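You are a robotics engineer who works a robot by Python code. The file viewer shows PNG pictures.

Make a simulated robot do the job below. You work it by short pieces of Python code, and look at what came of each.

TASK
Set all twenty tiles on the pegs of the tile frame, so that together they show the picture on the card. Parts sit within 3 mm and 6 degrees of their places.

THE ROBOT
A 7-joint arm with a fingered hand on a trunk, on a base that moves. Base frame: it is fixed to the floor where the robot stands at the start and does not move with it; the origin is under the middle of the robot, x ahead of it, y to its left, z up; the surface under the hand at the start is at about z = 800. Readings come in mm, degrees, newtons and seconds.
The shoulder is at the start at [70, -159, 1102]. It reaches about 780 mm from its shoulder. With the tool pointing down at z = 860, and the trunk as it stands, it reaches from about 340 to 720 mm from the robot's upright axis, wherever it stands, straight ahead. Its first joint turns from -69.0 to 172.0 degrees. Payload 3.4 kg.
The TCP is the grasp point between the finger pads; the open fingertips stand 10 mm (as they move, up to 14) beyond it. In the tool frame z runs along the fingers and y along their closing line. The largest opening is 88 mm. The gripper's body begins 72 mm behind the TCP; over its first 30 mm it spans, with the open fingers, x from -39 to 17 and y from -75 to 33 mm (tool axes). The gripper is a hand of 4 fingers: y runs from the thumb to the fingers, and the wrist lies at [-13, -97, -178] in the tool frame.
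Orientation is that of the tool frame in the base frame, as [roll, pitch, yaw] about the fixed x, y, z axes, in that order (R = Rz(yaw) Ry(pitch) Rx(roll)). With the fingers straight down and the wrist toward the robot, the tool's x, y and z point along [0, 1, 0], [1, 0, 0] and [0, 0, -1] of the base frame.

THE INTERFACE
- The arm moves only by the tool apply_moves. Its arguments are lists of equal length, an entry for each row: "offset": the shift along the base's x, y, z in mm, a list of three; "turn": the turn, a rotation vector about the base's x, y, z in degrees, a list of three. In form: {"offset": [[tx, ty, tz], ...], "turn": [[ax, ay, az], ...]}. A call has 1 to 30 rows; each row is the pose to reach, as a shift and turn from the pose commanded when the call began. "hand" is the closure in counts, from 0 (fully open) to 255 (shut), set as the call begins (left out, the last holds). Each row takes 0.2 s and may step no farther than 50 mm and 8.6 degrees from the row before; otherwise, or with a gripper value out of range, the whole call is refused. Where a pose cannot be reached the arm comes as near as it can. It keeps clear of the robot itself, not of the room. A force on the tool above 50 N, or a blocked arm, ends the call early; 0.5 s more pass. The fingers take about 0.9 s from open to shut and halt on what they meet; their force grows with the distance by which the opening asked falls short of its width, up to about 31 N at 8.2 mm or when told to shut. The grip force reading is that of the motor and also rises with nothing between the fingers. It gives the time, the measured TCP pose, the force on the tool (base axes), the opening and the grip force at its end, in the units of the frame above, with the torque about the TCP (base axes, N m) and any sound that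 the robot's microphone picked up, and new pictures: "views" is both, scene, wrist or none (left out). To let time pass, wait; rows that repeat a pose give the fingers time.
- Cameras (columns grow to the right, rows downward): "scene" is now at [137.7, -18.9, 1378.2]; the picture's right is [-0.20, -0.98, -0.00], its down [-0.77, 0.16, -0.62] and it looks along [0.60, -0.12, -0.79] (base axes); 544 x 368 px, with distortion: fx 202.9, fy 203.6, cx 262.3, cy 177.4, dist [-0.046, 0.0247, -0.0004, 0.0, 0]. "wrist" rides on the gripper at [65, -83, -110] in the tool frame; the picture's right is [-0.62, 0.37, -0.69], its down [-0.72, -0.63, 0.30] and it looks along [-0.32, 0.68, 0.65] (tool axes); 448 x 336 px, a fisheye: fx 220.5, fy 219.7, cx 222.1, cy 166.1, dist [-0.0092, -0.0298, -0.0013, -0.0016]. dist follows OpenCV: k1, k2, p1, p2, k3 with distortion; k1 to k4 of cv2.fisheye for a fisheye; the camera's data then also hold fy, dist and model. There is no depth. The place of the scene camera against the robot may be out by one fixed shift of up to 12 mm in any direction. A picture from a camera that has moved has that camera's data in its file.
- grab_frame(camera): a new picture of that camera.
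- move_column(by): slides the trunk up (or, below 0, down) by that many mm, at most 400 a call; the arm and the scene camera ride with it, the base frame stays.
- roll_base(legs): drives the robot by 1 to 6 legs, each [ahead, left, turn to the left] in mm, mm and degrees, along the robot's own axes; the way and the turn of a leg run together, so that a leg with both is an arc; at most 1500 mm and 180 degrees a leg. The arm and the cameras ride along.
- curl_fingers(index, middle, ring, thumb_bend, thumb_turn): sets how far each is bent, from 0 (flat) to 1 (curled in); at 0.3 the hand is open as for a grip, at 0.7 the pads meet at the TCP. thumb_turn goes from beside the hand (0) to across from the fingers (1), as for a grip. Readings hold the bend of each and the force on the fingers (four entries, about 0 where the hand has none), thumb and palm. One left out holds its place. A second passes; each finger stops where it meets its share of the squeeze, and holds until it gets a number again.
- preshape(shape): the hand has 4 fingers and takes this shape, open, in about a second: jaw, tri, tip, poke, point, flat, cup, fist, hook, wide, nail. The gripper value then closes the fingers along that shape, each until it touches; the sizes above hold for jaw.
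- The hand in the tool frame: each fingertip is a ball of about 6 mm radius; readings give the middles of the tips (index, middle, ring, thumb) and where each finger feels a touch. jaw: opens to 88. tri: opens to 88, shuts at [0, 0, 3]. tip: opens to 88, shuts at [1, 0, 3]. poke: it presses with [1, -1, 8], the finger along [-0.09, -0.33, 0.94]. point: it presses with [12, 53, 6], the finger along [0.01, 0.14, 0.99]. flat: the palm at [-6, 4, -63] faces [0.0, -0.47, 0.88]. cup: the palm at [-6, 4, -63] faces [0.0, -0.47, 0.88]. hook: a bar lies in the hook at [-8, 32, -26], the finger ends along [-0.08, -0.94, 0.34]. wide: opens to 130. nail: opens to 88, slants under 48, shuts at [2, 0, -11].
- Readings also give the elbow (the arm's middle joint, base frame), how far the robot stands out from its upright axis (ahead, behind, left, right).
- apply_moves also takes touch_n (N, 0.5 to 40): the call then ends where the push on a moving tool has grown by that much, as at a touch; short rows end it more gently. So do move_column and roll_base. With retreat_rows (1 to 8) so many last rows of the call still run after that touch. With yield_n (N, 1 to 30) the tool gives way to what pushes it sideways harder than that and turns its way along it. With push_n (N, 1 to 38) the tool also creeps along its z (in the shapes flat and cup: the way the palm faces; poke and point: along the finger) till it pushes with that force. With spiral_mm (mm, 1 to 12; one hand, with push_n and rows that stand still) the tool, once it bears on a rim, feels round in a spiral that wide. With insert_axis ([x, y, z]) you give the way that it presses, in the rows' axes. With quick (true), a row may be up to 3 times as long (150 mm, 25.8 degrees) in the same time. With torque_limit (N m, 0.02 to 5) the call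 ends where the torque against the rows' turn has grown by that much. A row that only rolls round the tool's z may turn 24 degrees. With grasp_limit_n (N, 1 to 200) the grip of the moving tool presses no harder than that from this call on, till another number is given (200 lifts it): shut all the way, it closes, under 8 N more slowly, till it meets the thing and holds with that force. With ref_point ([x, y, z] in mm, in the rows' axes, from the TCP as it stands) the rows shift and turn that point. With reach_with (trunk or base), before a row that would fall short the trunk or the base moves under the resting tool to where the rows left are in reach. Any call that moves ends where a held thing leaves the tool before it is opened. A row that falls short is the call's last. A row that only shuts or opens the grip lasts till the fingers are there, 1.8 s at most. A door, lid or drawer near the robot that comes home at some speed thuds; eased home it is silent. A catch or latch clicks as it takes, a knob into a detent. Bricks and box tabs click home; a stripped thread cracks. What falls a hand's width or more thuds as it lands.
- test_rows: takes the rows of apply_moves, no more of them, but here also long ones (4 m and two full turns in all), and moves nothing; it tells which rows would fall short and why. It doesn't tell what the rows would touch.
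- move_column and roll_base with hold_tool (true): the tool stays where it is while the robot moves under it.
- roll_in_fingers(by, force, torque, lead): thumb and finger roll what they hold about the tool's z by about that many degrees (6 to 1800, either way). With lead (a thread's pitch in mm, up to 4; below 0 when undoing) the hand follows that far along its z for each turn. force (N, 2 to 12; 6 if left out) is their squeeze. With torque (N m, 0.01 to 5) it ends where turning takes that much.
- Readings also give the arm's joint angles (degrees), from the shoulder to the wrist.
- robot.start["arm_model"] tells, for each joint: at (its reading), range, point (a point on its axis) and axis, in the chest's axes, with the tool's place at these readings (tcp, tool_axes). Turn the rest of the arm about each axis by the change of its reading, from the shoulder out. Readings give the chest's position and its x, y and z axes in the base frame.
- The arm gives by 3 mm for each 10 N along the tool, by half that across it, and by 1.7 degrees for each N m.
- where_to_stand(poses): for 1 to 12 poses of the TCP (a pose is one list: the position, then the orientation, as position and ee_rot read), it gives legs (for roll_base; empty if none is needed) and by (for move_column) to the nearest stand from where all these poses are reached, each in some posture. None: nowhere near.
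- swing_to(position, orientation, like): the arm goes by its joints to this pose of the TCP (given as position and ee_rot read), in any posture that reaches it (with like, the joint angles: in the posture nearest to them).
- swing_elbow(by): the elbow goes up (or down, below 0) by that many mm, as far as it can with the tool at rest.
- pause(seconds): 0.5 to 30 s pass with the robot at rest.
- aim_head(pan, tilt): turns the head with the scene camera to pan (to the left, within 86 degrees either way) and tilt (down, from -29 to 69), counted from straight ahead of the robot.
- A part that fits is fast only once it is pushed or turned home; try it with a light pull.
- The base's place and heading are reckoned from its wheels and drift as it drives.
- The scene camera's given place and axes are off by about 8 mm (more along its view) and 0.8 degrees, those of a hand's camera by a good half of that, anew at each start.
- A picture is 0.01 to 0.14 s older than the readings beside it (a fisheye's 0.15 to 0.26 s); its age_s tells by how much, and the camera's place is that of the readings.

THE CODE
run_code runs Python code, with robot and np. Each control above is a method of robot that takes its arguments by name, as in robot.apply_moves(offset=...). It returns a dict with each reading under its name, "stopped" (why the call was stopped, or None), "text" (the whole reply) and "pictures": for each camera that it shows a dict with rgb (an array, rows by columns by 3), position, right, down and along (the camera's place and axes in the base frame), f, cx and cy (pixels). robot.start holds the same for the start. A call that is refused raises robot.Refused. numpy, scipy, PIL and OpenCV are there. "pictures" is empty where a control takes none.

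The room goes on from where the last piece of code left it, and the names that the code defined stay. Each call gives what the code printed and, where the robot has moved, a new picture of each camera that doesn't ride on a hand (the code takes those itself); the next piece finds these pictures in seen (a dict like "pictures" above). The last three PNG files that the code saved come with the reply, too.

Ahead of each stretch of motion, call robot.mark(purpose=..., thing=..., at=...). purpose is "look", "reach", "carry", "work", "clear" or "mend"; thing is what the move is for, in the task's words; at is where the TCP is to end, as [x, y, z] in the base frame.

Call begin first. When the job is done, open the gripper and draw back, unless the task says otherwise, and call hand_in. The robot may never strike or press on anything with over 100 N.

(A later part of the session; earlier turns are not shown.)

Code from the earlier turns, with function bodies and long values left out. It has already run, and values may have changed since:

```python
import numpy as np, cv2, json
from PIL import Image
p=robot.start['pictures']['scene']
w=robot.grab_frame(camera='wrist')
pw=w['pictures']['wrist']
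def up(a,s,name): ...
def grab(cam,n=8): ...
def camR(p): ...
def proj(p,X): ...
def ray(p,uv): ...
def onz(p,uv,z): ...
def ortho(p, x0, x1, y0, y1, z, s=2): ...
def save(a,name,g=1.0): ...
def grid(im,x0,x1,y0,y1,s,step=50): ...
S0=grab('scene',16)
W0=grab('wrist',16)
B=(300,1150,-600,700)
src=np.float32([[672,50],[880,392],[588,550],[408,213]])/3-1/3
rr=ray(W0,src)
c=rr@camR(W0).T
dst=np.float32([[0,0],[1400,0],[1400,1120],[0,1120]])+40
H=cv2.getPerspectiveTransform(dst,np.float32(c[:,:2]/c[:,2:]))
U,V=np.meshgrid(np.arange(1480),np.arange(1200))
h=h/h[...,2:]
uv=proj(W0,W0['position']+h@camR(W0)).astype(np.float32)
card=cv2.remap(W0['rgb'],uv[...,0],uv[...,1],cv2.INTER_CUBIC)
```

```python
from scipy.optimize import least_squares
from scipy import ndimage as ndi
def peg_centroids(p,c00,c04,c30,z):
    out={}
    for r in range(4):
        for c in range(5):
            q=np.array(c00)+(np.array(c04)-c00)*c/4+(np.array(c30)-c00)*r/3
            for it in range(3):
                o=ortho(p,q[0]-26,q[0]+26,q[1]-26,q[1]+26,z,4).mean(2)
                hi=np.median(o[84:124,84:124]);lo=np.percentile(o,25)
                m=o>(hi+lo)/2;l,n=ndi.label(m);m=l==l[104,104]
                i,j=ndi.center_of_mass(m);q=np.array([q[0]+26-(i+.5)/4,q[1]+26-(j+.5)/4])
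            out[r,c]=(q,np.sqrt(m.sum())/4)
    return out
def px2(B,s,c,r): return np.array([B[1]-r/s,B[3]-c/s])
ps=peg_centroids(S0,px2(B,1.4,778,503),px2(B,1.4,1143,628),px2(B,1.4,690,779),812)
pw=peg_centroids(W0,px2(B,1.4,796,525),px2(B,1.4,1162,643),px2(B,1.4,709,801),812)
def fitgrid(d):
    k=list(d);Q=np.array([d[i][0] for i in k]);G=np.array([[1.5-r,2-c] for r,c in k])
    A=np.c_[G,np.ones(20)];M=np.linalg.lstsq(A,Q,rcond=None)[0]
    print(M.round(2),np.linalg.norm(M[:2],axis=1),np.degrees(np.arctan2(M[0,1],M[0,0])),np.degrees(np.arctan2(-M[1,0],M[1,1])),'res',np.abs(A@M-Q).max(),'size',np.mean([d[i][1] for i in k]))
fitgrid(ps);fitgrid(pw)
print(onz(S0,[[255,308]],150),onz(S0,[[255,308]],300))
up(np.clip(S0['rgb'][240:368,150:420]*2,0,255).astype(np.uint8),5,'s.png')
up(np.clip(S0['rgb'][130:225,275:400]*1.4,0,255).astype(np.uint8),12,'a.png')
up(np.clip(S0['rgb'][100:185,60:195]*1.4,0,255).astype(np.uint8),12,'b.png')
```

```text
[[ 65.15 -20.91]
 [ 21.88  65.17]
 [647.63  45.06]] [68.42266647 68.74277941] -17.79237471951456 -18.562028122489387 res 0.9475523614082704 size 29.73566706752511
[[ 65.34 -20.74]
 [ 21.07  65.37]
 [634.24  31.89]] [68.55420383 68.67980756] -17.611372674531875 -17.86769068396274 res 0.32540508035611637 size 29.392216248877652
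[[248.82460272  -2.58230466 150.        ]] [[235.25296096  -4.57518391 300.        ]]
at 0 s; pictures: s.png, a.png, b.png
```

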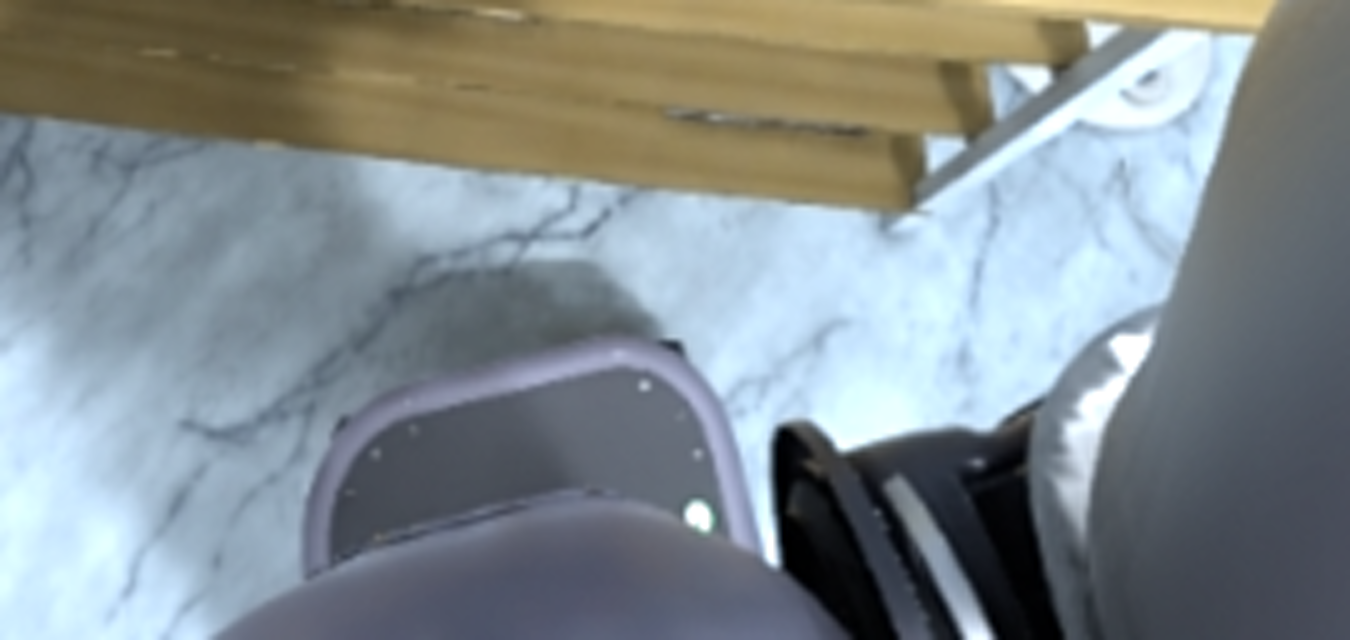

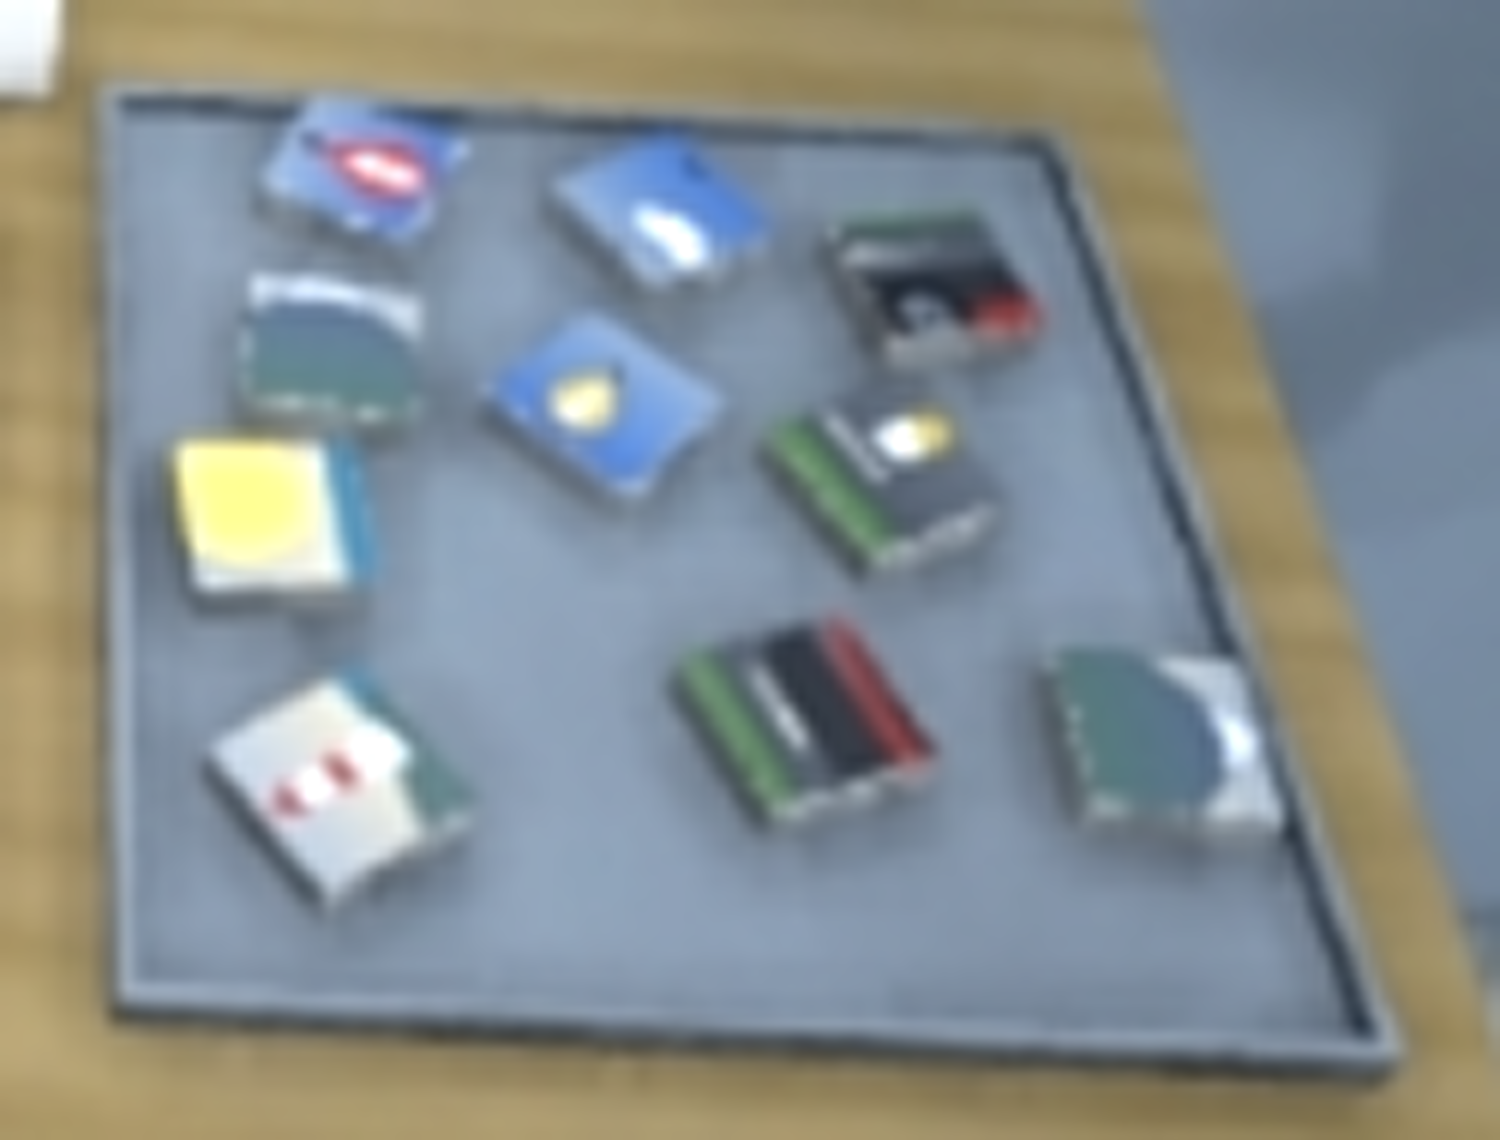

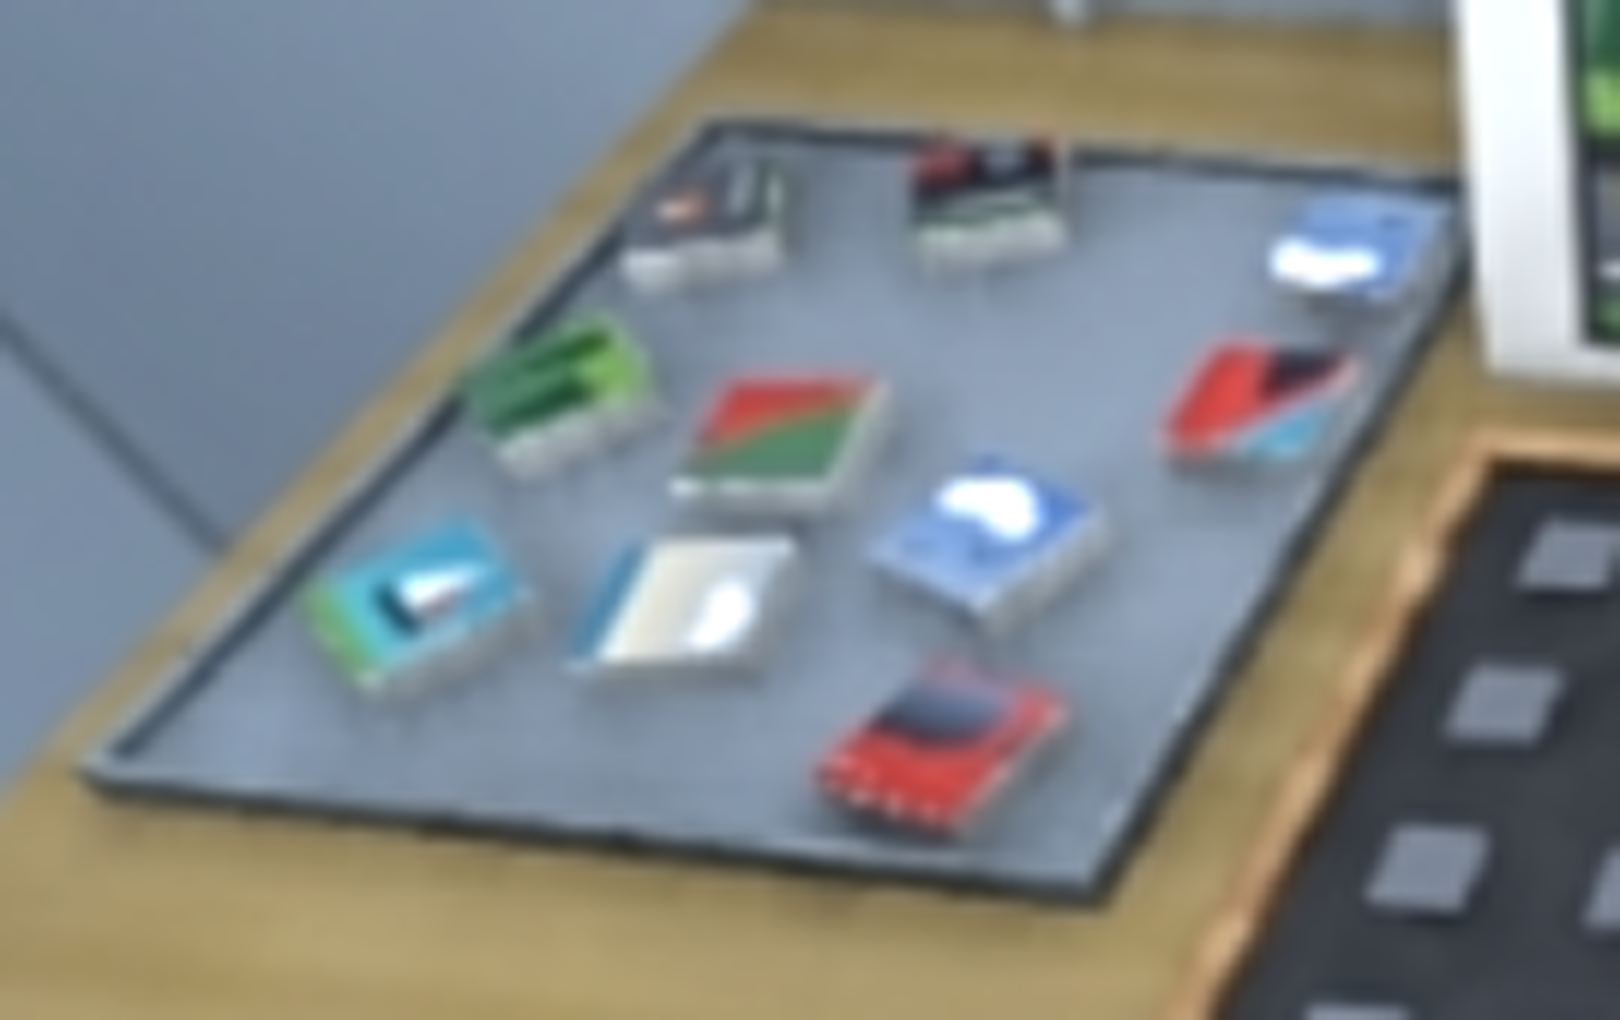

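```python
def cardtile(r,c,n=56):
    x0=62+284.0*c-1.7*r; y0=56+285.0*r-0.8*c
    M=np.float32([[234/n,0,x0+117/n],[0,235/n,y0+117/n]])
    return cv2.warpAffine(cv2.GaussianBlur(card,(0,0),1.5),M,(n,n),flags=cv2.INTER_LINEAR|cv2.WARP_INVERSE_MAP)
TP={(r,c):cardtile(r,c) for r in range(4) for c in range(5)}
TS=56.0
def tile_pts(x,y,a,z,n=56,half=28):
    g=((np.arange(n)+.5)/n-.5)*2*half
    R_,C_=np.meshgrid(g,g,indexing='ij');ca,sa=np.cos(np.radians(a)),np.sin(np.radians(a))
    return np.stack([x-R_*ca+C_*sa,y-R_*sa-C_*ca,np.full_like(R_,z)],-1)
def samp(p,X):
    uv=proj(p,X).astype(np.float32)
    return cv2.remap(p['rgb'].astype(np.float32),uv[...,0],uv[...,1],cv2.INTER_CUBIC)
def match(p,T,x,y,a,z,blur=2.0,m=4):
    Tb=cv2.GaussianBlur(T,(0,0),blur)[m:-m,m:-m]
    def res(v):
        I=samp(p,tile_pts(v[0],v[1],v[2],z))[m:-m,m:-m]
        g=(I*Tb).sum((0,1))/(I*I).sum((0,1)); g=0.5*g+0.5*g.mean()
        return (I*g-Tb).ravel()
    from scipy.optimize import minimize
    o=minimize(lambda v:np.mean(res(v)**2),[x,y,a],method='Nelder-Mead',options=dict(initial_simplex=np.array([x,y,a])+np.r_[np.zeros((1,3)),np.eye(3)*4],xatol=.05,fatol=.01))
    return o.x,np.sqrt(o.fun)
init={'redballoon':((0,1),1420,620,-125),'smallcloud':((0,3),1548,675,-70),'wheelR':((3,3),1655,745,180),'mountA':((1,1),1365,725,-20),'yballoon':((0,4),1472,785,125),'sun':((1,3),1310,812,82),'milestone':((3,0),1572,850,-72),'lighthouse':((1,2),1295,950,110),'bumper':((3,1),1487,958,-83),'mountB':((1,0),1625,997,-105),
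'cone':((3,4),305,120,100),'wheelL':((3,2),450,130,10),'cloudX':((0,0),660,232,165),'trees':((2,0),258,260,120),'hood':((2,1),383,322,175),'rear':((2,3),620,350,-105),'cloudY':((0,2),497,425,-40),'sea':((1,4),365,445,-93),'boat':((2,4),235,420,-55),'windshield':((2,2),497,568,-30)}
ZT=820
tiles={};rows=[]
alt={(3,3):(3,2),(3,2):(3,3),(1,1):(1,0),(1,0):(1,1),(0,0):(0,2),(0,2):(0,0)}
for n,(rc,c,r,a) in init.items():
    q=px2(B,1.4,c,r);uv=proj(S0,[q[0],q[1],812]);q=onz(S0,uv,ZT)[0]
    v,e=match(S0,TP[rc],q[0],q[1],a,ZT)
    s=f'{n} {rc} {v.round(1)} {e:.1f}'
    if rc in alt:
        v2,e2=match(S0,TP[alt[rc]],q[0],q[1],a,ZT);s+=f'  alt {v2.round(1)} {e2:.1f}'
    print(s);tiles[n]=dict(rc=rc,scene=v)
    I=samp(S0,tile_pts(*v,ZT,n=200,half=36))
    T=np.zeros((200,200,3),np.float32);T[22:178,22:178]=cv2.resize(TP[rc],(156,156))
    I=np.ascontiguousarray(I);cv2.rectangle(I,(22,22),(178,178),(255,255,0),1)
    rows.append(np.vstack([I,T]))
save(np.vstack([np.hstack(rows[:10]),np.hstack(rows[10:])]),'m.png',1.3)
```

```text
redballoon (0, 1) [ 702.6 -309.3 -132.5] 10.1
smallcloud (0, 3) [ 662.2 -401.9  -71.2] 4.9
wheelR (3, 3) [ 615.1 -475.   178. ] 8.9  alt [ 614.8 -473.4  178.5] 12.2
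mountA (1, 1) [ 624.6 -273.   -18.7] 5.4  alt [ 628.8 -271.7  -25.5] 7.2
yballoon (0, 4) [ 587.1 -349.6  123.5] 6.1
sun (1, 3) [ 563.2 -233.8   79.5] 5.1
milestone (3, 0) [ 542.6 -424.4  -79.7] 6.0
lighthouse (1, 2) [ 470.7 -223.4  110.2] 4.4
bumper (3, 1) [ 464.6 -360.   -84.5] 4.6
mountB (1, 0) [ 436.  -455.9 -108.1] 4.3  alt [ 433.3 -450.6 -102.1] 6.5
cone (3, 4) [1054.2  480.8   96.5] 8.7
wheelL (3, 2) [1042.5  373.4    6. ] 13.1  alt [1042.   375.7    3.6] 12.5
cloudX (0, 0) [975.  239.4 155. ] 12.4  alt [974.3 226.3 154.5] 6.9
trees (2, 0) [952.8 511.3 119. ] 4.5
hood (2, 1) [904.6 422.1 170.2] 8.3
rear (2, 3) [ 886.4  253.4 -104.6] 11.4
cloudY (0, 2) [839.4 353.6 -43.6] 11.0  alt [835.1 341.4 -40.5] 4.6
sea (1, 4) [810.4 436.8 -86.1] 21.4
boat (2, 4) [842.4 525.9 -62.5] 28.9
windshield (2, 2) [736.9 338.3 -33.1] 6.2
at 0 s; pictures: m.png
```

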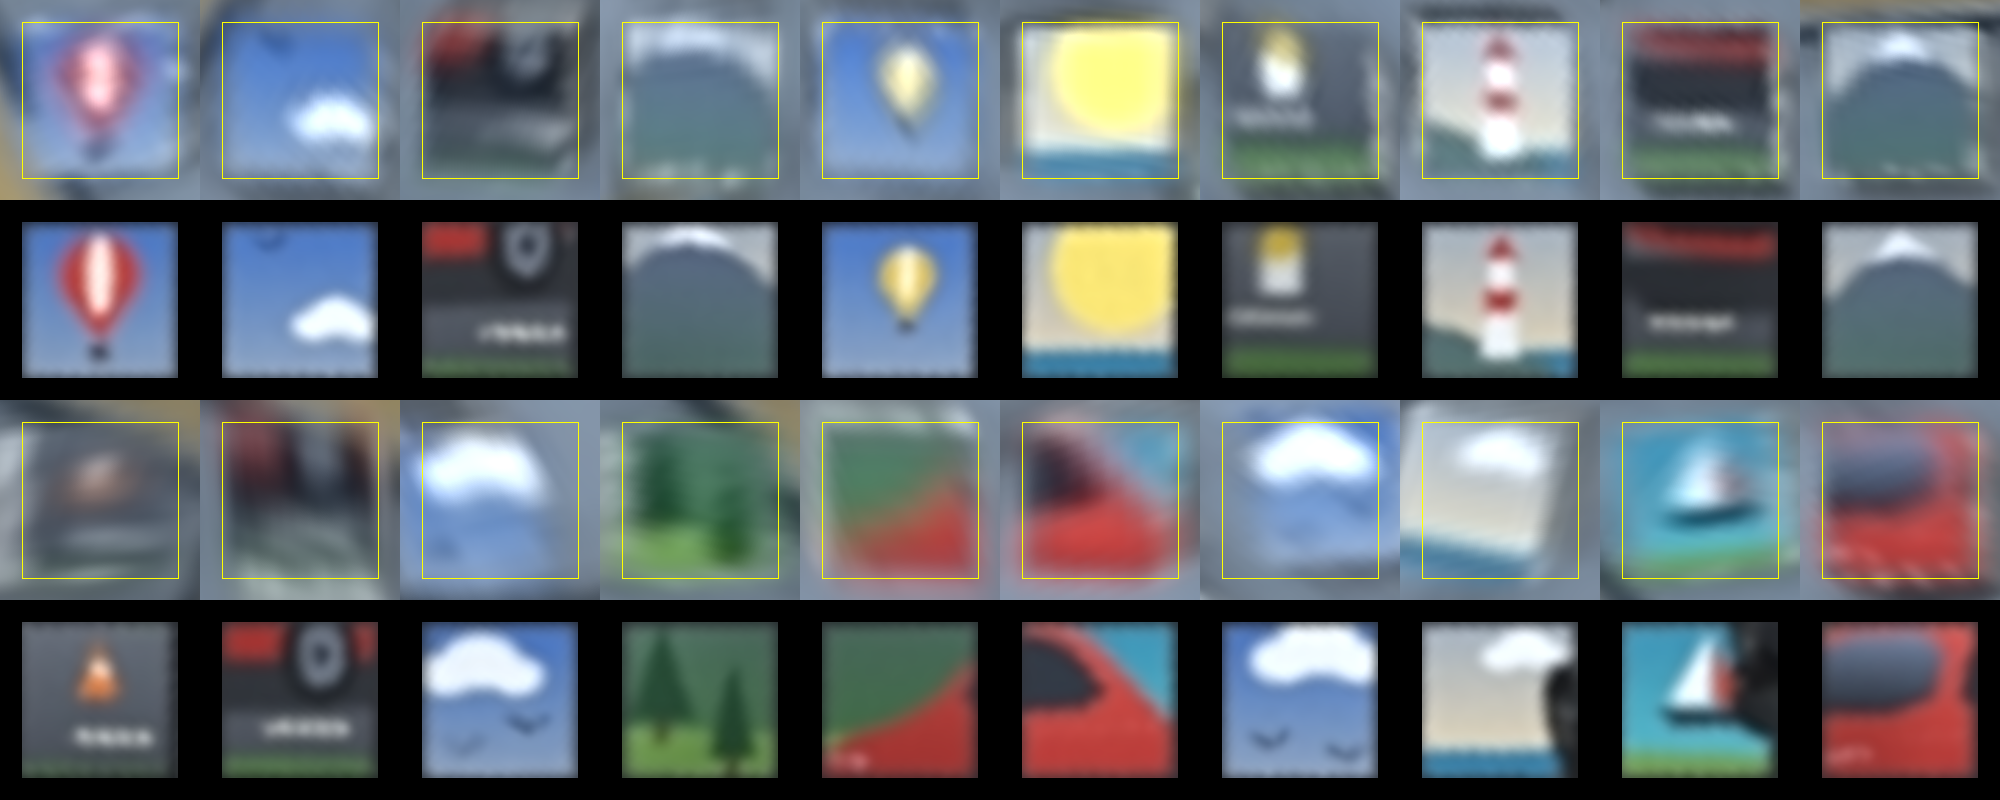

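```python
tiles['cloudX'].update(rc=(0,2),scene=np.array([974.3,226.3,154.5]));tiles['cloudY'].update(rc=(0,0),scene=np.array([835.1,341.4,-40.5]))
tiles['sea']['scene']=np.array([822,436,-94.]);tiles['boat']['scene']=np.array([841,526,-55.])
AM=robot.start['arm_model']
q0=np.array(AM['at']);AX=np.array(AM['axis']);AX/=np.linalg.norm(AX,axis=1)[:,None];PT=np.array(AM['point']);RG=np.array(AM['range'])
T0=np.array(AM['tcp']);R0=np.array(AM['tool_axes']).T
def rod(a,t):
    K=np.array([[0,-a[2],a[1]],[a[2],0,-a[0]],[-a[1],a[0],0]]);return np.eye(3)+np.sin(t)*K+(1-np.cos(t))*K@K
def fk(q):
    R=np.eye(3);t=np.zeros(3);ax=[];pt=[]
    for i in range(7):
        ax.append(R@AX[i]);pt.append(R@PT[i]+t)
        Ri=rod(AX[i],np.radians(q[i]-q0[i]));t=t+R@(PT[i]-Ri@PT[i]);R=R@Ri
    return R@T0+t,R@R0,np.array(ax),np.array(pt)
def Rpsi(psi):
    c,s=np.cos(np.radians(psi)),np.sin(np.radians(psi));return np.array([[-s,c,0],[c,s,0],[0,0,-1.]])
def ik(P,R,q,n=60):
    q=np.array(q,float);mid=RG.mean(1);half=(RG[:,1]-RG[:,0])/2
    for it in range(n):
        p,Rq,ax,pt=fk(q)
        e=np.r_[P-p,200*cv2.Rodrigues(R@Rq.T)[0].ravel()]
        J=np.vstack([np.cross(ax,p-pt).T,200*ax.T])
        Ji=J.T@np.linalg.inv(J@J.T+100*np.eye(6))
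        g=-((q-mid)/half)**7*.3
        dq=np.degrees(Ji@e+(np.eye(7)-Ji@J)@g*(it<n-8));dq*=min(1,15/(np.abs(dq).max()+1e-9))
        q=np.clip(q+dq,RG[:,0],RG[:,1])
    return q,np.linalg.norm(e)
for P in [(640,30,825),(500,-60,825),(460,-235,825),(600,-490,825),(690,-320,825)]:
    print(P)
    for sg in(1,-1):
        q=q0
        for psi in range(0,sg*200,sg*20):
            q,e=ik(np.array(P)-[0,0,1103],Rpsi(psi),q)
            print('  ',psi,q.round(0),round(e,1))
            if e>10:break
r=robot.test_rows(offset=[[-80,-135,-300],[-80,-135,-300]],turn=[[0,0,0],[0,0,110]]);print(r)
```

```text
(640, 30, 825)
   0 [109.  -8.  25.  64. -77. -27.  75.] 0.0
   20 [103.   6.  42.  64. -84. -26.  46.] 0.0
   40 [ 94.  13.  60.  58. -70. -30.   0.] 0.0
   60 [ 86.  12.  74.  44. -57. -44. -41.] 0.0
   80 [ 82.   0.  78.  18. -45. -64. -74.] 6.8
   100 [ 82.   0.  80.  18. -43. -74. -91.] 35.1
   0 [109.  -8.  25.  64. -77. -27.  75.] 0.0
   -20 [ 99.  -2.  48.  58. -99. -54.  91.] 0.0
   -40 [  91.   -8.   57.   43. -103.  -71.   99.] 0.0
   -60 [  81.  -23.   58.    6. -100.  -81.   97.] 9.8
   -80 [ 82. -23.  58.   6. -96. -90. 113.] 38.2
(500, -60, 825)
   0 [130.   5.  19. 114.  44.  29. -44.] 0.0
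   20 [127.  16.  21. 113.  29.  20. -57.] 0.0
   40 [125.  22.  21. 109.  15.   6. -67.] 0.0
   60 [121.  27.  25. 102.   1. -11. -74.] 0.0
   80 [115.  30.  33.  92. -10. -29. -83.] 0.0
   100 [107.  30.  42.  82. -19. -47. -93.] 0.0
   120 [ 100.   27.   51.   70.  -27.  -65. -104.] 0.0
   140 [  95.   21.   57.   60.  -33.  -81. -118.] 0.0
   160 [  93.   14.   58.   51.  -39.  -93. -133.] 0.0
   180 [  92.    8.   58.   46.  -46. -100. -149.] 0.0
   0 [130.   5.  19. 114.  44.  29. -44.] 0.0
   -20 [121.  14.  34. 111.  62.  52. -52.] 0.0
   -40 [115.  13.  41. 105.  73.  66. -45.] 0.0
   -60 [113.   8.  43.  97.  85.  74. -37.] 0.0
   -80 [110.   4.  43.  87.  98.  81. -28.] 0.0
   -100 [107.   2.  44.  75. 109.  88. -20.] 0.0
   -120 [102.   1.  45.  64. 118.  95. -10.] 0.0
   -140 [ 97.   2.  49.  55. 123. 100.   1.] 0.0
   -160 [ 93.   5.  56.  48. 126. 103.  16.] 0.0
   -180 [ 89.  10.  66.  46. 127. 103.  33.] 0.0
(460, -235, 825)
   0 [138.  22.  -8. 123.  -9.  23. -14.] 0.0
   20 [140.  37.  -5. 118. -33.  11. -21.] 0.0
   40 [137.  60.  10. 111. -56. -14. -30.] 0.0
   60 [118.  71.  37. 102. -51. -36. -57.] 0.0
   80 [108.  67.  48.  93. -42. -51. -81.] 0.0
   100 [103.  60.  53.  84. -39. -65. -99.] 0.0
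   120 [  99.   53.   56.   76.  -40.  -78. -114.] 0.0
   140 [  98.   47.   55.   70.  -43.  -87. -129.] 0.0
   160 [  98.   41.   55.   68.  -49.  -94. -144.] 0.0
   180 [  98.   38.   55.   70.  -57.  -99. -157.] 0.0
   0 [138.  22.  -8. 123.  -9.  23. -14.] 0.0
   -20 [137.  11.  -6. 125.  17.  27. -11.] 0.0
   -40 [135.  10.   0. 123.  52.  33. -25.] 0.0
   -60 [132.  17.  10. 117.  76.  48. -32.] 0.0
   -80 [127.  22.  19. 110.  89.  62. -29.] 0.0
   -100 [121.  24.  25. 101. 100.  73. -23.] 0.0
   -120 [117.  25.  29.  92. 111.  80. -15.] 0.0
   -140 [112.  27.  33.  83. 119.  87.  -5.] 0.0
   -160 [107.  31.  40.  75. 124.  93.   7.] 0.0
   -180 [101.  37.  49.  70. 127.  96.  22.] 0.0
(600, -490, 825)
   0 [ 97.  47.  25.  35.  -4. -36. -49.] 0.0
   20 [ 81.  42.  36.   8.   6. -59. -73.] 15.3
   0 [ 97.  47.  25.  35.  -4. -36. -49.] 0.0
   -20 [108.  41.   5.  49.  -7. -20. -18.] 0.0
   -40 [108.  27. -16.  53.  -0. -17.  12.] 0.0
   -60 [102.  16. -32.  49.   7. -26.  39.] 0.0
   -80 [ 93.  14. -41.  34.   9. -45.  64.] 0.0
   -100 [ 81.  22. -42.   4.   8. -71.  85.] 15.7
(690, -320, 825)
   0 [ 98.  23.  13.  37.  -1. -27. -26.] 0.0
   20 [ 87.  26.  31.  18.  -1. -45. -53.] 5.9
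   40 [ 87.  28.  36.  18.   2. -55. -75.] 31.3
   0 [ 98.  23.  13.  37.  -1. -27. -26.] 0.0
   -20 [102.  13.  -7.  43.  -1. -22.   8.] 0.0
   -40 [ 98.   5. -20.  39.  -4. -29.  41.] 0.0
   -60 [ 85.   6. -27.  11.  -6. -54.  64.] 1.0
   -80 [ 81.   6. -28.   2.  -9. -69.  83.] 24.3
{'stopped': None, 'text': 'every row is in reach\nfingertips at the last pose, as now bent (base frame): [[438.0, -189.0, 825.0], [451.0, -183.0, 824.0], [464.0, -179.0, 827.0], [476.0, -280.0, 826.0]]', 'every row is in reach': '', 'fingertips at the last pose, as now bent (base frame)': [[438.0, -189.0, 825.0], [451.0, -183.0, 824.0], [464.0, -179.0, 827.0], [476.0, -280.0, 826.0]], 'pictures': {}}
at 0 s; pictures: scene
```

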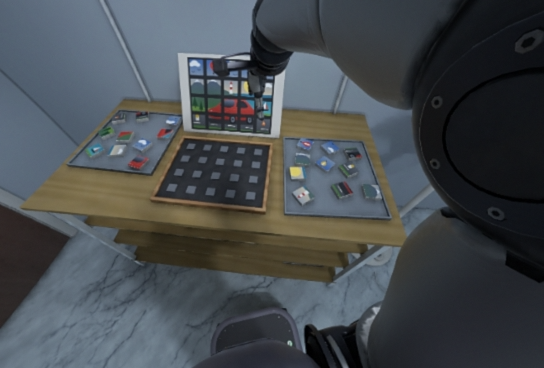

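```python
F=-17.74
def e2(a): return np.array([np.cos(np.radians(a)),np.sin(np.radians(a))])
def wrap(a): return (a+180)%360-180
U=e2(F);V=e2(F+90)
def uv_(p): return np.array([np.dot(p[:2],U),np.dot(p[:2],V)])
FC=np.array([634.2,31.9]);PITCH=68.6
def pegxy(rc): return FC+U*(1.5-rc[0])*PITCH+V*(2-rc[1])*PITCH
for n,t in tiles.items():
    t['xy']=t['scene'][:2]+[-13,-13];t['a']=t['scene'][2]
def sqdist(P,c,a,h=28):
    d=P-c;l=np.abs(np.stack([d@e2(a),d@e2(a+90)],-1))-h
    return np.linalg.norm(np.maximum(l,0),axis=-1)+np.minimum(l.max(-1),0)
trayR=np.array([px2(B,1.4,*k) for k in[(1318,545),(1752,665),(1632,1140),(1190,1020)]])+[-13,-13]
trayL=np.array([px2(B,1.4,*k) for k in[(285,35),(727,195),(580,675),(125,503)]])+[-13,-13]
def polyd(P,poly):
    ds=[]
    for i in range(4):
        a,b=poly[i],poly[(i+1)%4];n=np.array([-(b-a)[1],(b-a)[0]]);n/=np.linalg.norm(n)
        if (poly.mean(0)-a)@n<0:n=-n
        ds.append((P-a)@n)
    return np.min(ds,0)
def clearance(n,k,left):
    t=tiles[n];psi=t['a']+90*k;y=e2(psi);x=e2(psi+90)
    P=np.array([t['xy']+y*39+x*(s+5) for s in(5,-9,-23)]+[t['xy']-y*39+x*5])
    d=min([(sqdist(P,tiles[m]['xy'],tiles[m]['a']).min()-6,m) for m in left if m!=n]+[(99,'')])
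    return d[0],d[1],polyd(P,trayR if t['xy'][1]<0 else trayL).min()-6-3
def wristd(xy,psi,base,dz=100):
    sh=base[:2]+e2(base[2])*69.5-e2(base[2]+90)*158
    w=xy-e2(psi)*97-e2(psi+90)*18
    return np.hypot(np.linalg.norm(w-sh),dz)
def table(names,base):
    for n in names:
        t=tiles[n];s=f"{n:11s}{t['rc']} uv{uv_(t['xy']).round(0)}"
        for k in(-1,0,1,2):
            c=clearance(n,k,tiles)
            s+=f" | k{k} psi{wrap(t['a']+90*k-F):5.0f} {wristd(t['xy'],t['a']+90*k,base):4.0f} {wristd(pegxy(t['rc']),F+90*k,base):4.0f} c{c[0]:3.0f}{c[1][:4]:4s} r{c[2]:3.0f}"
        print(s)
NR=list(tiles)[:10];NL=list(tiles)[10:]
print('edge',uv_(px2(B,1.4,25,755)),uv_(px2(B,1.4,1400,1185)),'trays',[uv_(p).round(0) for p in trayR],[uv_(p).round(0) for p in trayL])
bR=np.r_[U*100+V*210,F];bL=np.r_[U*110+V*620,F]
table(NR,bR);table(NL,bL)
# card plane by triangulating its corners
def tri(ps,uvs):
    A=np.zeros((3,3));b=np.zeros(3)
    for p,uv in zip(ps,uvs):
        r=ray(p,uv)[0];M=np.eye(3)-np.outer(r,r);A+=M;b+=M@p['position']
    return np.linalg.solve(A,b)
S1=dict(S0);S1['position']=S0['position']+[-13,-13,0]
for a,b in[((672,92),(667,15)),((697,402),(383,190)),((1078,430),(602,595))]:
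    X=tri([S1,W0],[np.array(a)/4+[10,30]-.375,np.array(b)/3-.33]);print(X.round(0),uv_(X).round(0))
```

```text
edge [373.82659504 835.7897422 ] [ 380.54572274 -193.23706982] trays [array([790., -15.]), array([ 803., -336.]), array([ 453., -358.]), array([439., -31.])] [array([912., 799.]), array([899., 464.]), array([541., 459.]), array([559., 806.])]
redballoon (0, 1) uv[755. -97.] | k-1 psi  155  710  619 c 12moun r -4 | k0 psi -115  620  495 c 16smal r  7 | k1 psi  -25  515  573 c 18moun r-10 | k2 psi   65  620  683 c 26smal r -5
smallcloud (0, 3) uv[ 745. -197.] | k-1 psi -143  674  557 c 17whee r  8 | k0 psi  -53  544  450 c  8whee r 13 | k1 psi   37  610  555 c 26redb r  1 | k2 psi  127  728  644 c 12ybal r 25
wheelR     (3, 3) uv[ 722. -281.] | k-1 psi  106  737  377 c  3smal r 11 | k0 psi -164  711  260 c  3mile r 30 | k1 psi  -74  574  354 c 16smal r  9 | k2 psi   16  606  447 c 16mile r 27
mountA     (1, 1) uv[670. -86.] | k-1 psi  -91  496  564 c  1ybal r 18 | k0 psi   -1  443  436 c -4sun  r 49 | k1 psi   89  576  508 c  6ybal r 17 | k2 psi  179  618  621 c -5sun  r 36
yballoon   (0, 4) uv[ 657. -170.] | k-1 psi   51  548  536 c 14moun r 90 | k0 psi  141  642  442 c 13moun r101 | k1 psi -129  560  558 c  7mile r100 | k2 psi  -39  449  635 c  6smal r 93
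sun        (1, 3) uv[599. -67.] | k-1 psi    7  381  495 c -4moun r 22 | k0 psi   97  517  385 c 36moun r -5 | k1 psi -173  541  488 c -3moun r 20 | k2 psi  -83  413  578 c 21moun r -4
milestone  (3, 0) uv[ 638. -255.] | k-1 psi -152  607  517 c 18whee r 56 | k0 psi  -62  478  381 c 22whee r 39 | k1 psi   28  547  413 c  6whee r 70 | k2 psi  118  662  541 c 13ybal r 44
lighthouse (1, 2) uv[508. -86.] | k-1 psi   38  360  526 c 16sun  r 18 | k0 psi  128  470  406 c 45sun  r  7 | k1 psi -142  421  493 c 23sun  r 16 | k2 psi  -52  292  596 c 31sun  r 14
bumper     (3, 1) uv[ 544. -218.] | k-1 psi -157  514  465 c 35mile r 45 | k0 psi  -67  384  332 c 23moun r 79 | k1 psi   23  448  382 c 22mile r 49 | k2 psi  113  564  502 c 28moun r 65
mountB     (1, 0) uv[ 546. -318.] | k-1 psi  180  598  608 c 44bump r 17 | k0 psi  -90  462  475 c 25bump r-14 | k1 psi   -0  488  532 c 37mile r  5 | k2 psi   90  619  653 c 19bump r-13
cone       (3, 4) uv[849. 763.] | k-1 psi   24  645  417 c 25tree r  3 | k0 psi  114  765  459 c 33whee r-14 | k1 psi -156  837  585 c 17tree r 15 | k2 psi  -66  729  552 c 32whee r -9
wheelL     (3, 2) uv[871. 657.] | k-1 psi  -66  700  341 c 32cone r  1 | k0 psi   24  633  349 c 62cone r-16 | k1 psi  114  762  481 c 32cone r 14 | k2 psi -156  818  475 c 63cone r-11
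cloudX     (0, 2) uv[851. 496.] | k-1 psi   82  686  529 c 47rear r-14 | k0 psi  172  777  503 c 18rear r  2 | k1 psi  -98  687  640 c 34rear r-16 | k2 psi   -8  582  661 c 21rear r  0
trees      (2, 0) uv[743. 761.] | k-1 psi   47  563  376 c 23cone r -3 | k0 psi  137  699  323 c 37hood r -7 | k1 psi -133  733  456 c 26boat r  7 | k2 psi  -43  604  495 c 24hood r  3
hood       (2, 1) uv[725. 661.] | k-1 psi   98  594  383 c 14tree r 91 | k0 psi -172  686  354 c 10sea  r121 | k1 psi  -82  600  490 c 23tree r 93 | k2 psi    8  492  511 c 11sea  r117
rear       (2, 3) uv[759. 495.] | k-1 psi -177  685  431 c 18clou r 12 | k0 psi  -87  579  443 c 45clou r-16 | k1 psi    3  494  576 c 15clou r  8 | k2 psi   93  614  567 c 36clou r-15
cloudY     (0, 0) uv[683. 563.] | k-1 psi -113  569  510 c 24wind r 53 | k0 psi  -23  437  449 c 14rear r 61 | k1 psi   67  493  580 c 23sea  r 59 | k2 psi  157  613  628 c 19rear r 73
sea        (1, 4) uv[642. 649.] | k-1 psi -166  606  523 c 10hood r 40 | k0 psi  -76  514  537 c  7boat r 76 | k1 psi   14  412  672 c  9hood r 43 | k2 psi  104  522  660 c  8boat r 61
boat       (2, 4) uv[632. 741.] | k-1 psi -127  626  468 c 25sea  r 26 | k0 psi  -37  498  495 c 15sea  r 28 | k1 psi   53  462  626 c 27tree r 17 | k2 psi  143  598  605 c 24sea  r 17
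windshield (2, 2) uv[590. 530.] | k-1 psi -105  462  402 c 39clou r 11 | k0 psi  -15  337  395 c 18clou r -0 | k1 psi   75  416  530 c 26clou r 24 | k2 psi  165  522  535 c 32clou r -3
[1004.  113. 1075.] [922. 413.]
[884. 162. 812.] [793. 424.]
[ 771. -240.  798.] [807.   6.]
at 0 s; pictures: none, as the robot has not moved
```

```python
for z in(0,100,200,300,400):
    print(z,[uv_(onz(S1,[p],z)[0]).round(0) for p in[(333,281),(150,263),(240,272),(137,264)]])
for z in (600,700,780): print(z,[uv_(onz(S1,[p],z)[0]).round(0) for p in[(387,246),(50,215)]])
ims=[]
for z in(150,300):
    Bb=(-50,600,-450,450);ims.append(grid(ortho(S1,*Bb,z,1)*2,*Bb,1))
save(np.hstack(ims),'s.png')
up(np.clip(S0['rgb'][190:320,10:420]*1.8,0,255).astype(np.uint8),4,'a.png')
```

```text
0 [array([ 434., -402.]), array([414., 781.]), array([426., 183.]), array([398., 864.])]
100 [array([ 411., -372.]), array([393., 725.]), array([405., 170.]), array([378., 802.])]
200 [array([ 389., -343.]), array([372., 669.]), array([383., 158.]), array([358., 740.])]
300 [array([ 367., -313.]), array([351., 613.]), array([362., 145.]), array([339., 678.])]
400 [array([ 345., -283.]), array([331., 557.]), array([340., 132.]), array([319., 616.])]
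600 [array([ 447., -448.]), array([431., 965.])]
700 [array([ 406., -389.]), array([392., 842.])]
780 [array([ 374., -342.]), array([361., 744.])]
at 0 s; pictures: s.png, a.png
```

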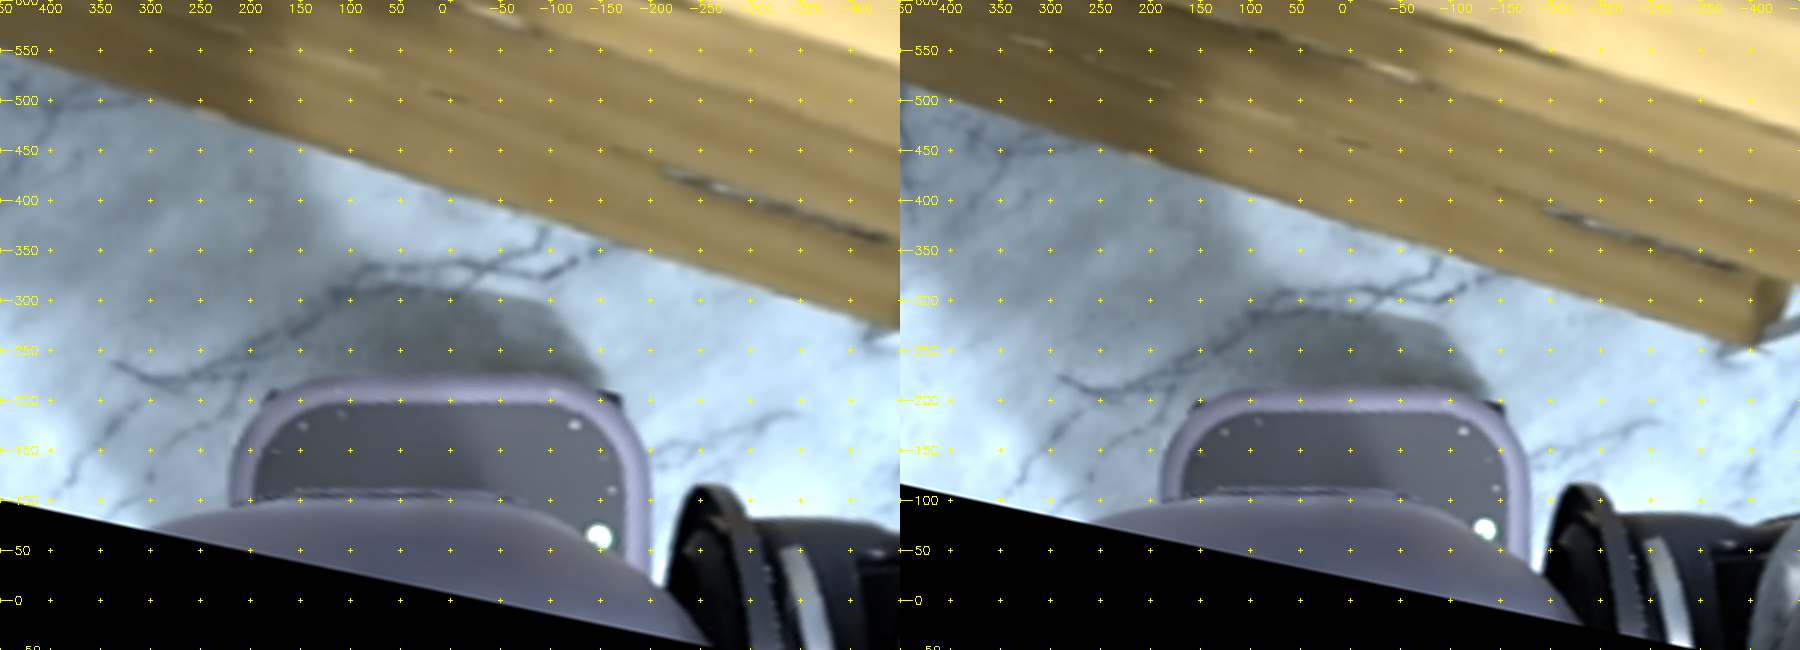

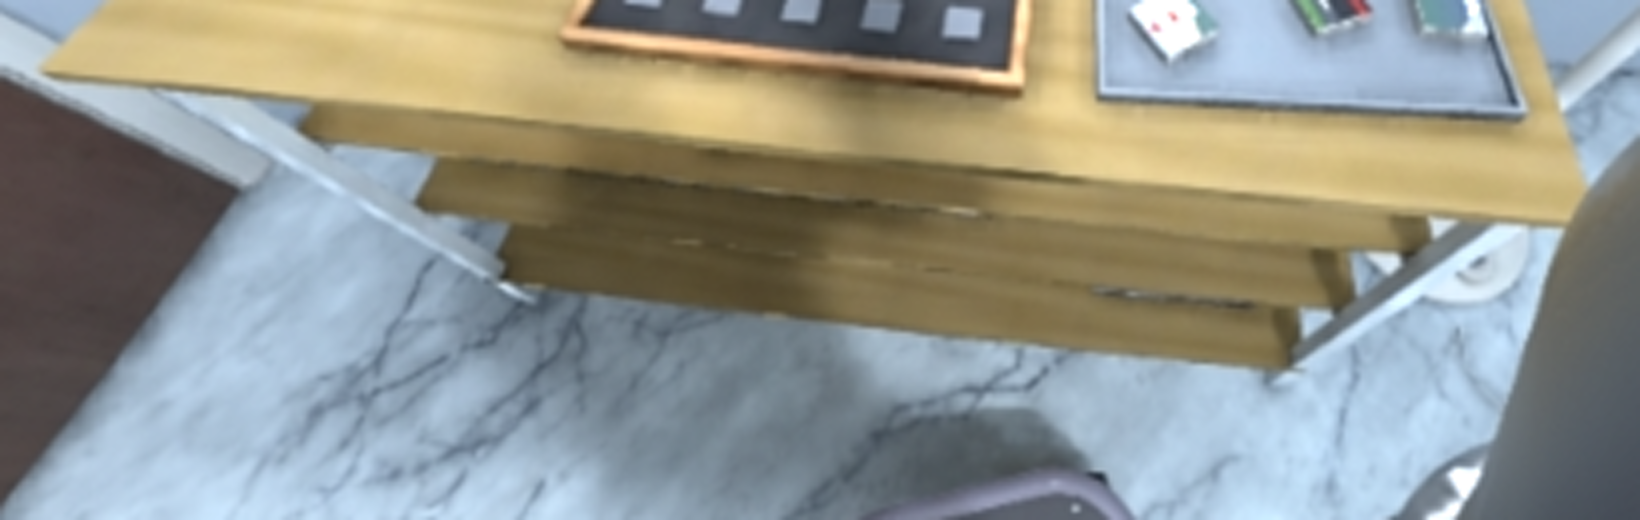

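```python
def ext(th):
    t=np.radians(th);return max(107*(abs(np.cos(t))+abs(np.sin(t)))+120,210*abs(np.cos(t))+175*abs(np.sin(t)),175*abs(np.cos(t))+210*abs(np.sin(t)))
def best(names,th,cl,dz=60):
    u0=376-cl-ext(th);out=[]
    for v0 in range(0,900,10):
        b=np.r_[U*u0+V*v0,F+th]
        d=[min((round(max(wristd(tiles[n]['xy'],tiles[n]['a']+90*k,b,dz),wristd(pegxy(tiles[n]['rc']),F+90*k,b,dz))),k) for k in(-1,0,1,2)) for n in names]
        out.append((max(d)[0],v0,round(u0),d))
    return min(out)
for th in(0,18,30,45,60):
    print(th,'R',best(NR,th,40))
for th in(0,18,30,45,60):
    print(th,'Lfar',best(['cone','wheelL','cloudX','trees','hood'],th,30))
    print(th,'Lnear',best(NL[3:],th,30))
```

```text
0 R (560, 210, 109, [(559, 1), (530, 0), (560, 1), (427, 0), (535, -1), (480, -1), (463, 0), (456, 0), (368, 0), (461, 0)])
18 R (544, 180, 81, [(542, 1), (513, 0), (544, 1), (411, 0), (520, -1), (464, -1), (448, 0), (440, 0), (353, 0), (449, 0)])
30 R (534, 150, 67, [(534, 1), (503, 0), (534, 1), (401, 0), (510, -1), (457, -1), (438, 0), (430, 0), (343, 0), (444, 0)])
45 R (517, 110, 64, [(516, 1), (486, 0), (517, 1), (386, 0), (495, -1), (441, -1), (422, 0), (413, 0), (327, 0), (430, 0)])
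60 R (505, 60, 67, [(505, 1), (471, 0), (502, 1), (379, 0), (481, -1), (432, -1), (407, 0), (398, 0), (313, 0), (425, 0)])
0 Lfar (641, 600, 119, [(640, -1), (624, 0), (641, 2), (557, -1), (490, 2)])
0 Lnear (557, 600, 119, [(557, -1), (490, 2), (550, 1), (428, 0), (512, 0), (498, 0), (367, 0)])
18 Lfar (624, 570, 91, [(624, -1), (608, 0), (624, 2), (542, -1), (473, 2)])
18 Lnear (542, 570, 91, [(542, -1), (473, 2), (537, 1), (411, 0), (499, 0), (486, 0), (354, 0)])
30 Lfar (617, 540, 77, [(617, -1), (599, 0), (614, 2), (535, -1), (463, 2)])
30 Lnear (533, 590, 77, [(514, -1), (479, 2), (533, 0), (415, 0), (528, 0), (491, 0), (380, 0)])
45 Lfar (599, 510, 74, [(596, -1), (579, 0), (599, 2), (514, -1), (448, 2)])
45 Lnear (517, 540, 74, [(501, -1), (458, 2), (517, 0), (394, 0), (509, 0), (472, 0), (360, 0)])
60 Lfar (587, 460, 77, [(587, -1), (567, 0), (584, 2), (505, -1), (433, 2)])
60 Lnear (504, 500, 77, [(487, -1), (447, 2), (503, 0), (383, 0), (504, 0), (469, 0), (355, 0)])
at 0 s; pictures: none, as the robot has not moved
```

```python
LOG=[]
def show(r,keys=('stopped','time','position','ee_rot','contact_force','grip_width','gripper_force','finger forces','joint angles')):
    print({k:r.get(k) for k in keys})
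robot.mark(purpose='reach',thing='tiles in the right tray',at=[665,50,1126])
r=robot.roll_base(legs=[[126,152,0]]);print(r['text']);last=r
SA=grab('scene',12);WA=grab('wrist',16)
VIEWS=[dict(p=WA,pos=np.array(r['position']),rot=r['ee_rot'],stand=1,name='A')]
up(np.clip(WA['rgb']*1.2,0,255).astype(np.uint8),3,'w.png')
B2=(330,900,-560,400)
save(grid(ortho(SA,*B2,812,1.8)*1.3,*B2,1.8),'s.png')
save(grid(ortho(WA,*B2,812,1.8)*1.3,*B2,1.8),'w2.png')
```

```text
time: 2.2
position: [663.5, 53.8, 1126.2]
ee_rot: [-180.0, -0.2, 89.9]
contact_force: [0.4, 0.0, 0.1]
wrist_torque: [0.03, 0.02, -0.01]
grip_width: 87.4
gripper_force: 0.0
shape: jaw
bend: [0.3, 0.3, 0.3, 0.3, 0.97]
finger forces: [0.1, 0.0, 0.0, 0.0, 0.1, 0.0]
fingertips: [[4.6, 49.0, 1.9], [-8.3, 49.6, 2.7], [-23.0, 50.1, -0.7], [0.5, -50.8, 1.0]]
joint angles: [168.0, -8.4, 1.2, 95.6, 8.0, -35.3, 0.6]
elbow: [277.5, 36.1, 1367.4]
trunk travel left (down, up): [-725.0, 115.0]
robot x, y, heading: [126.6, 152.8, -0.1]
stands out: [603.0, 233.0, 238.0, 238.0]
chest position: [125.9, 153.1, 1102.0]
chest axes: [[1.0, -0.0016, -0.0002], [0.0016, 1.0, 0.0009], [0.0002, -0.0009, 1.0]]
head pan, tilt: [-11.7, 52.0]
at 2 s; pictures: scene, w.png, s.png, w2.png
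```

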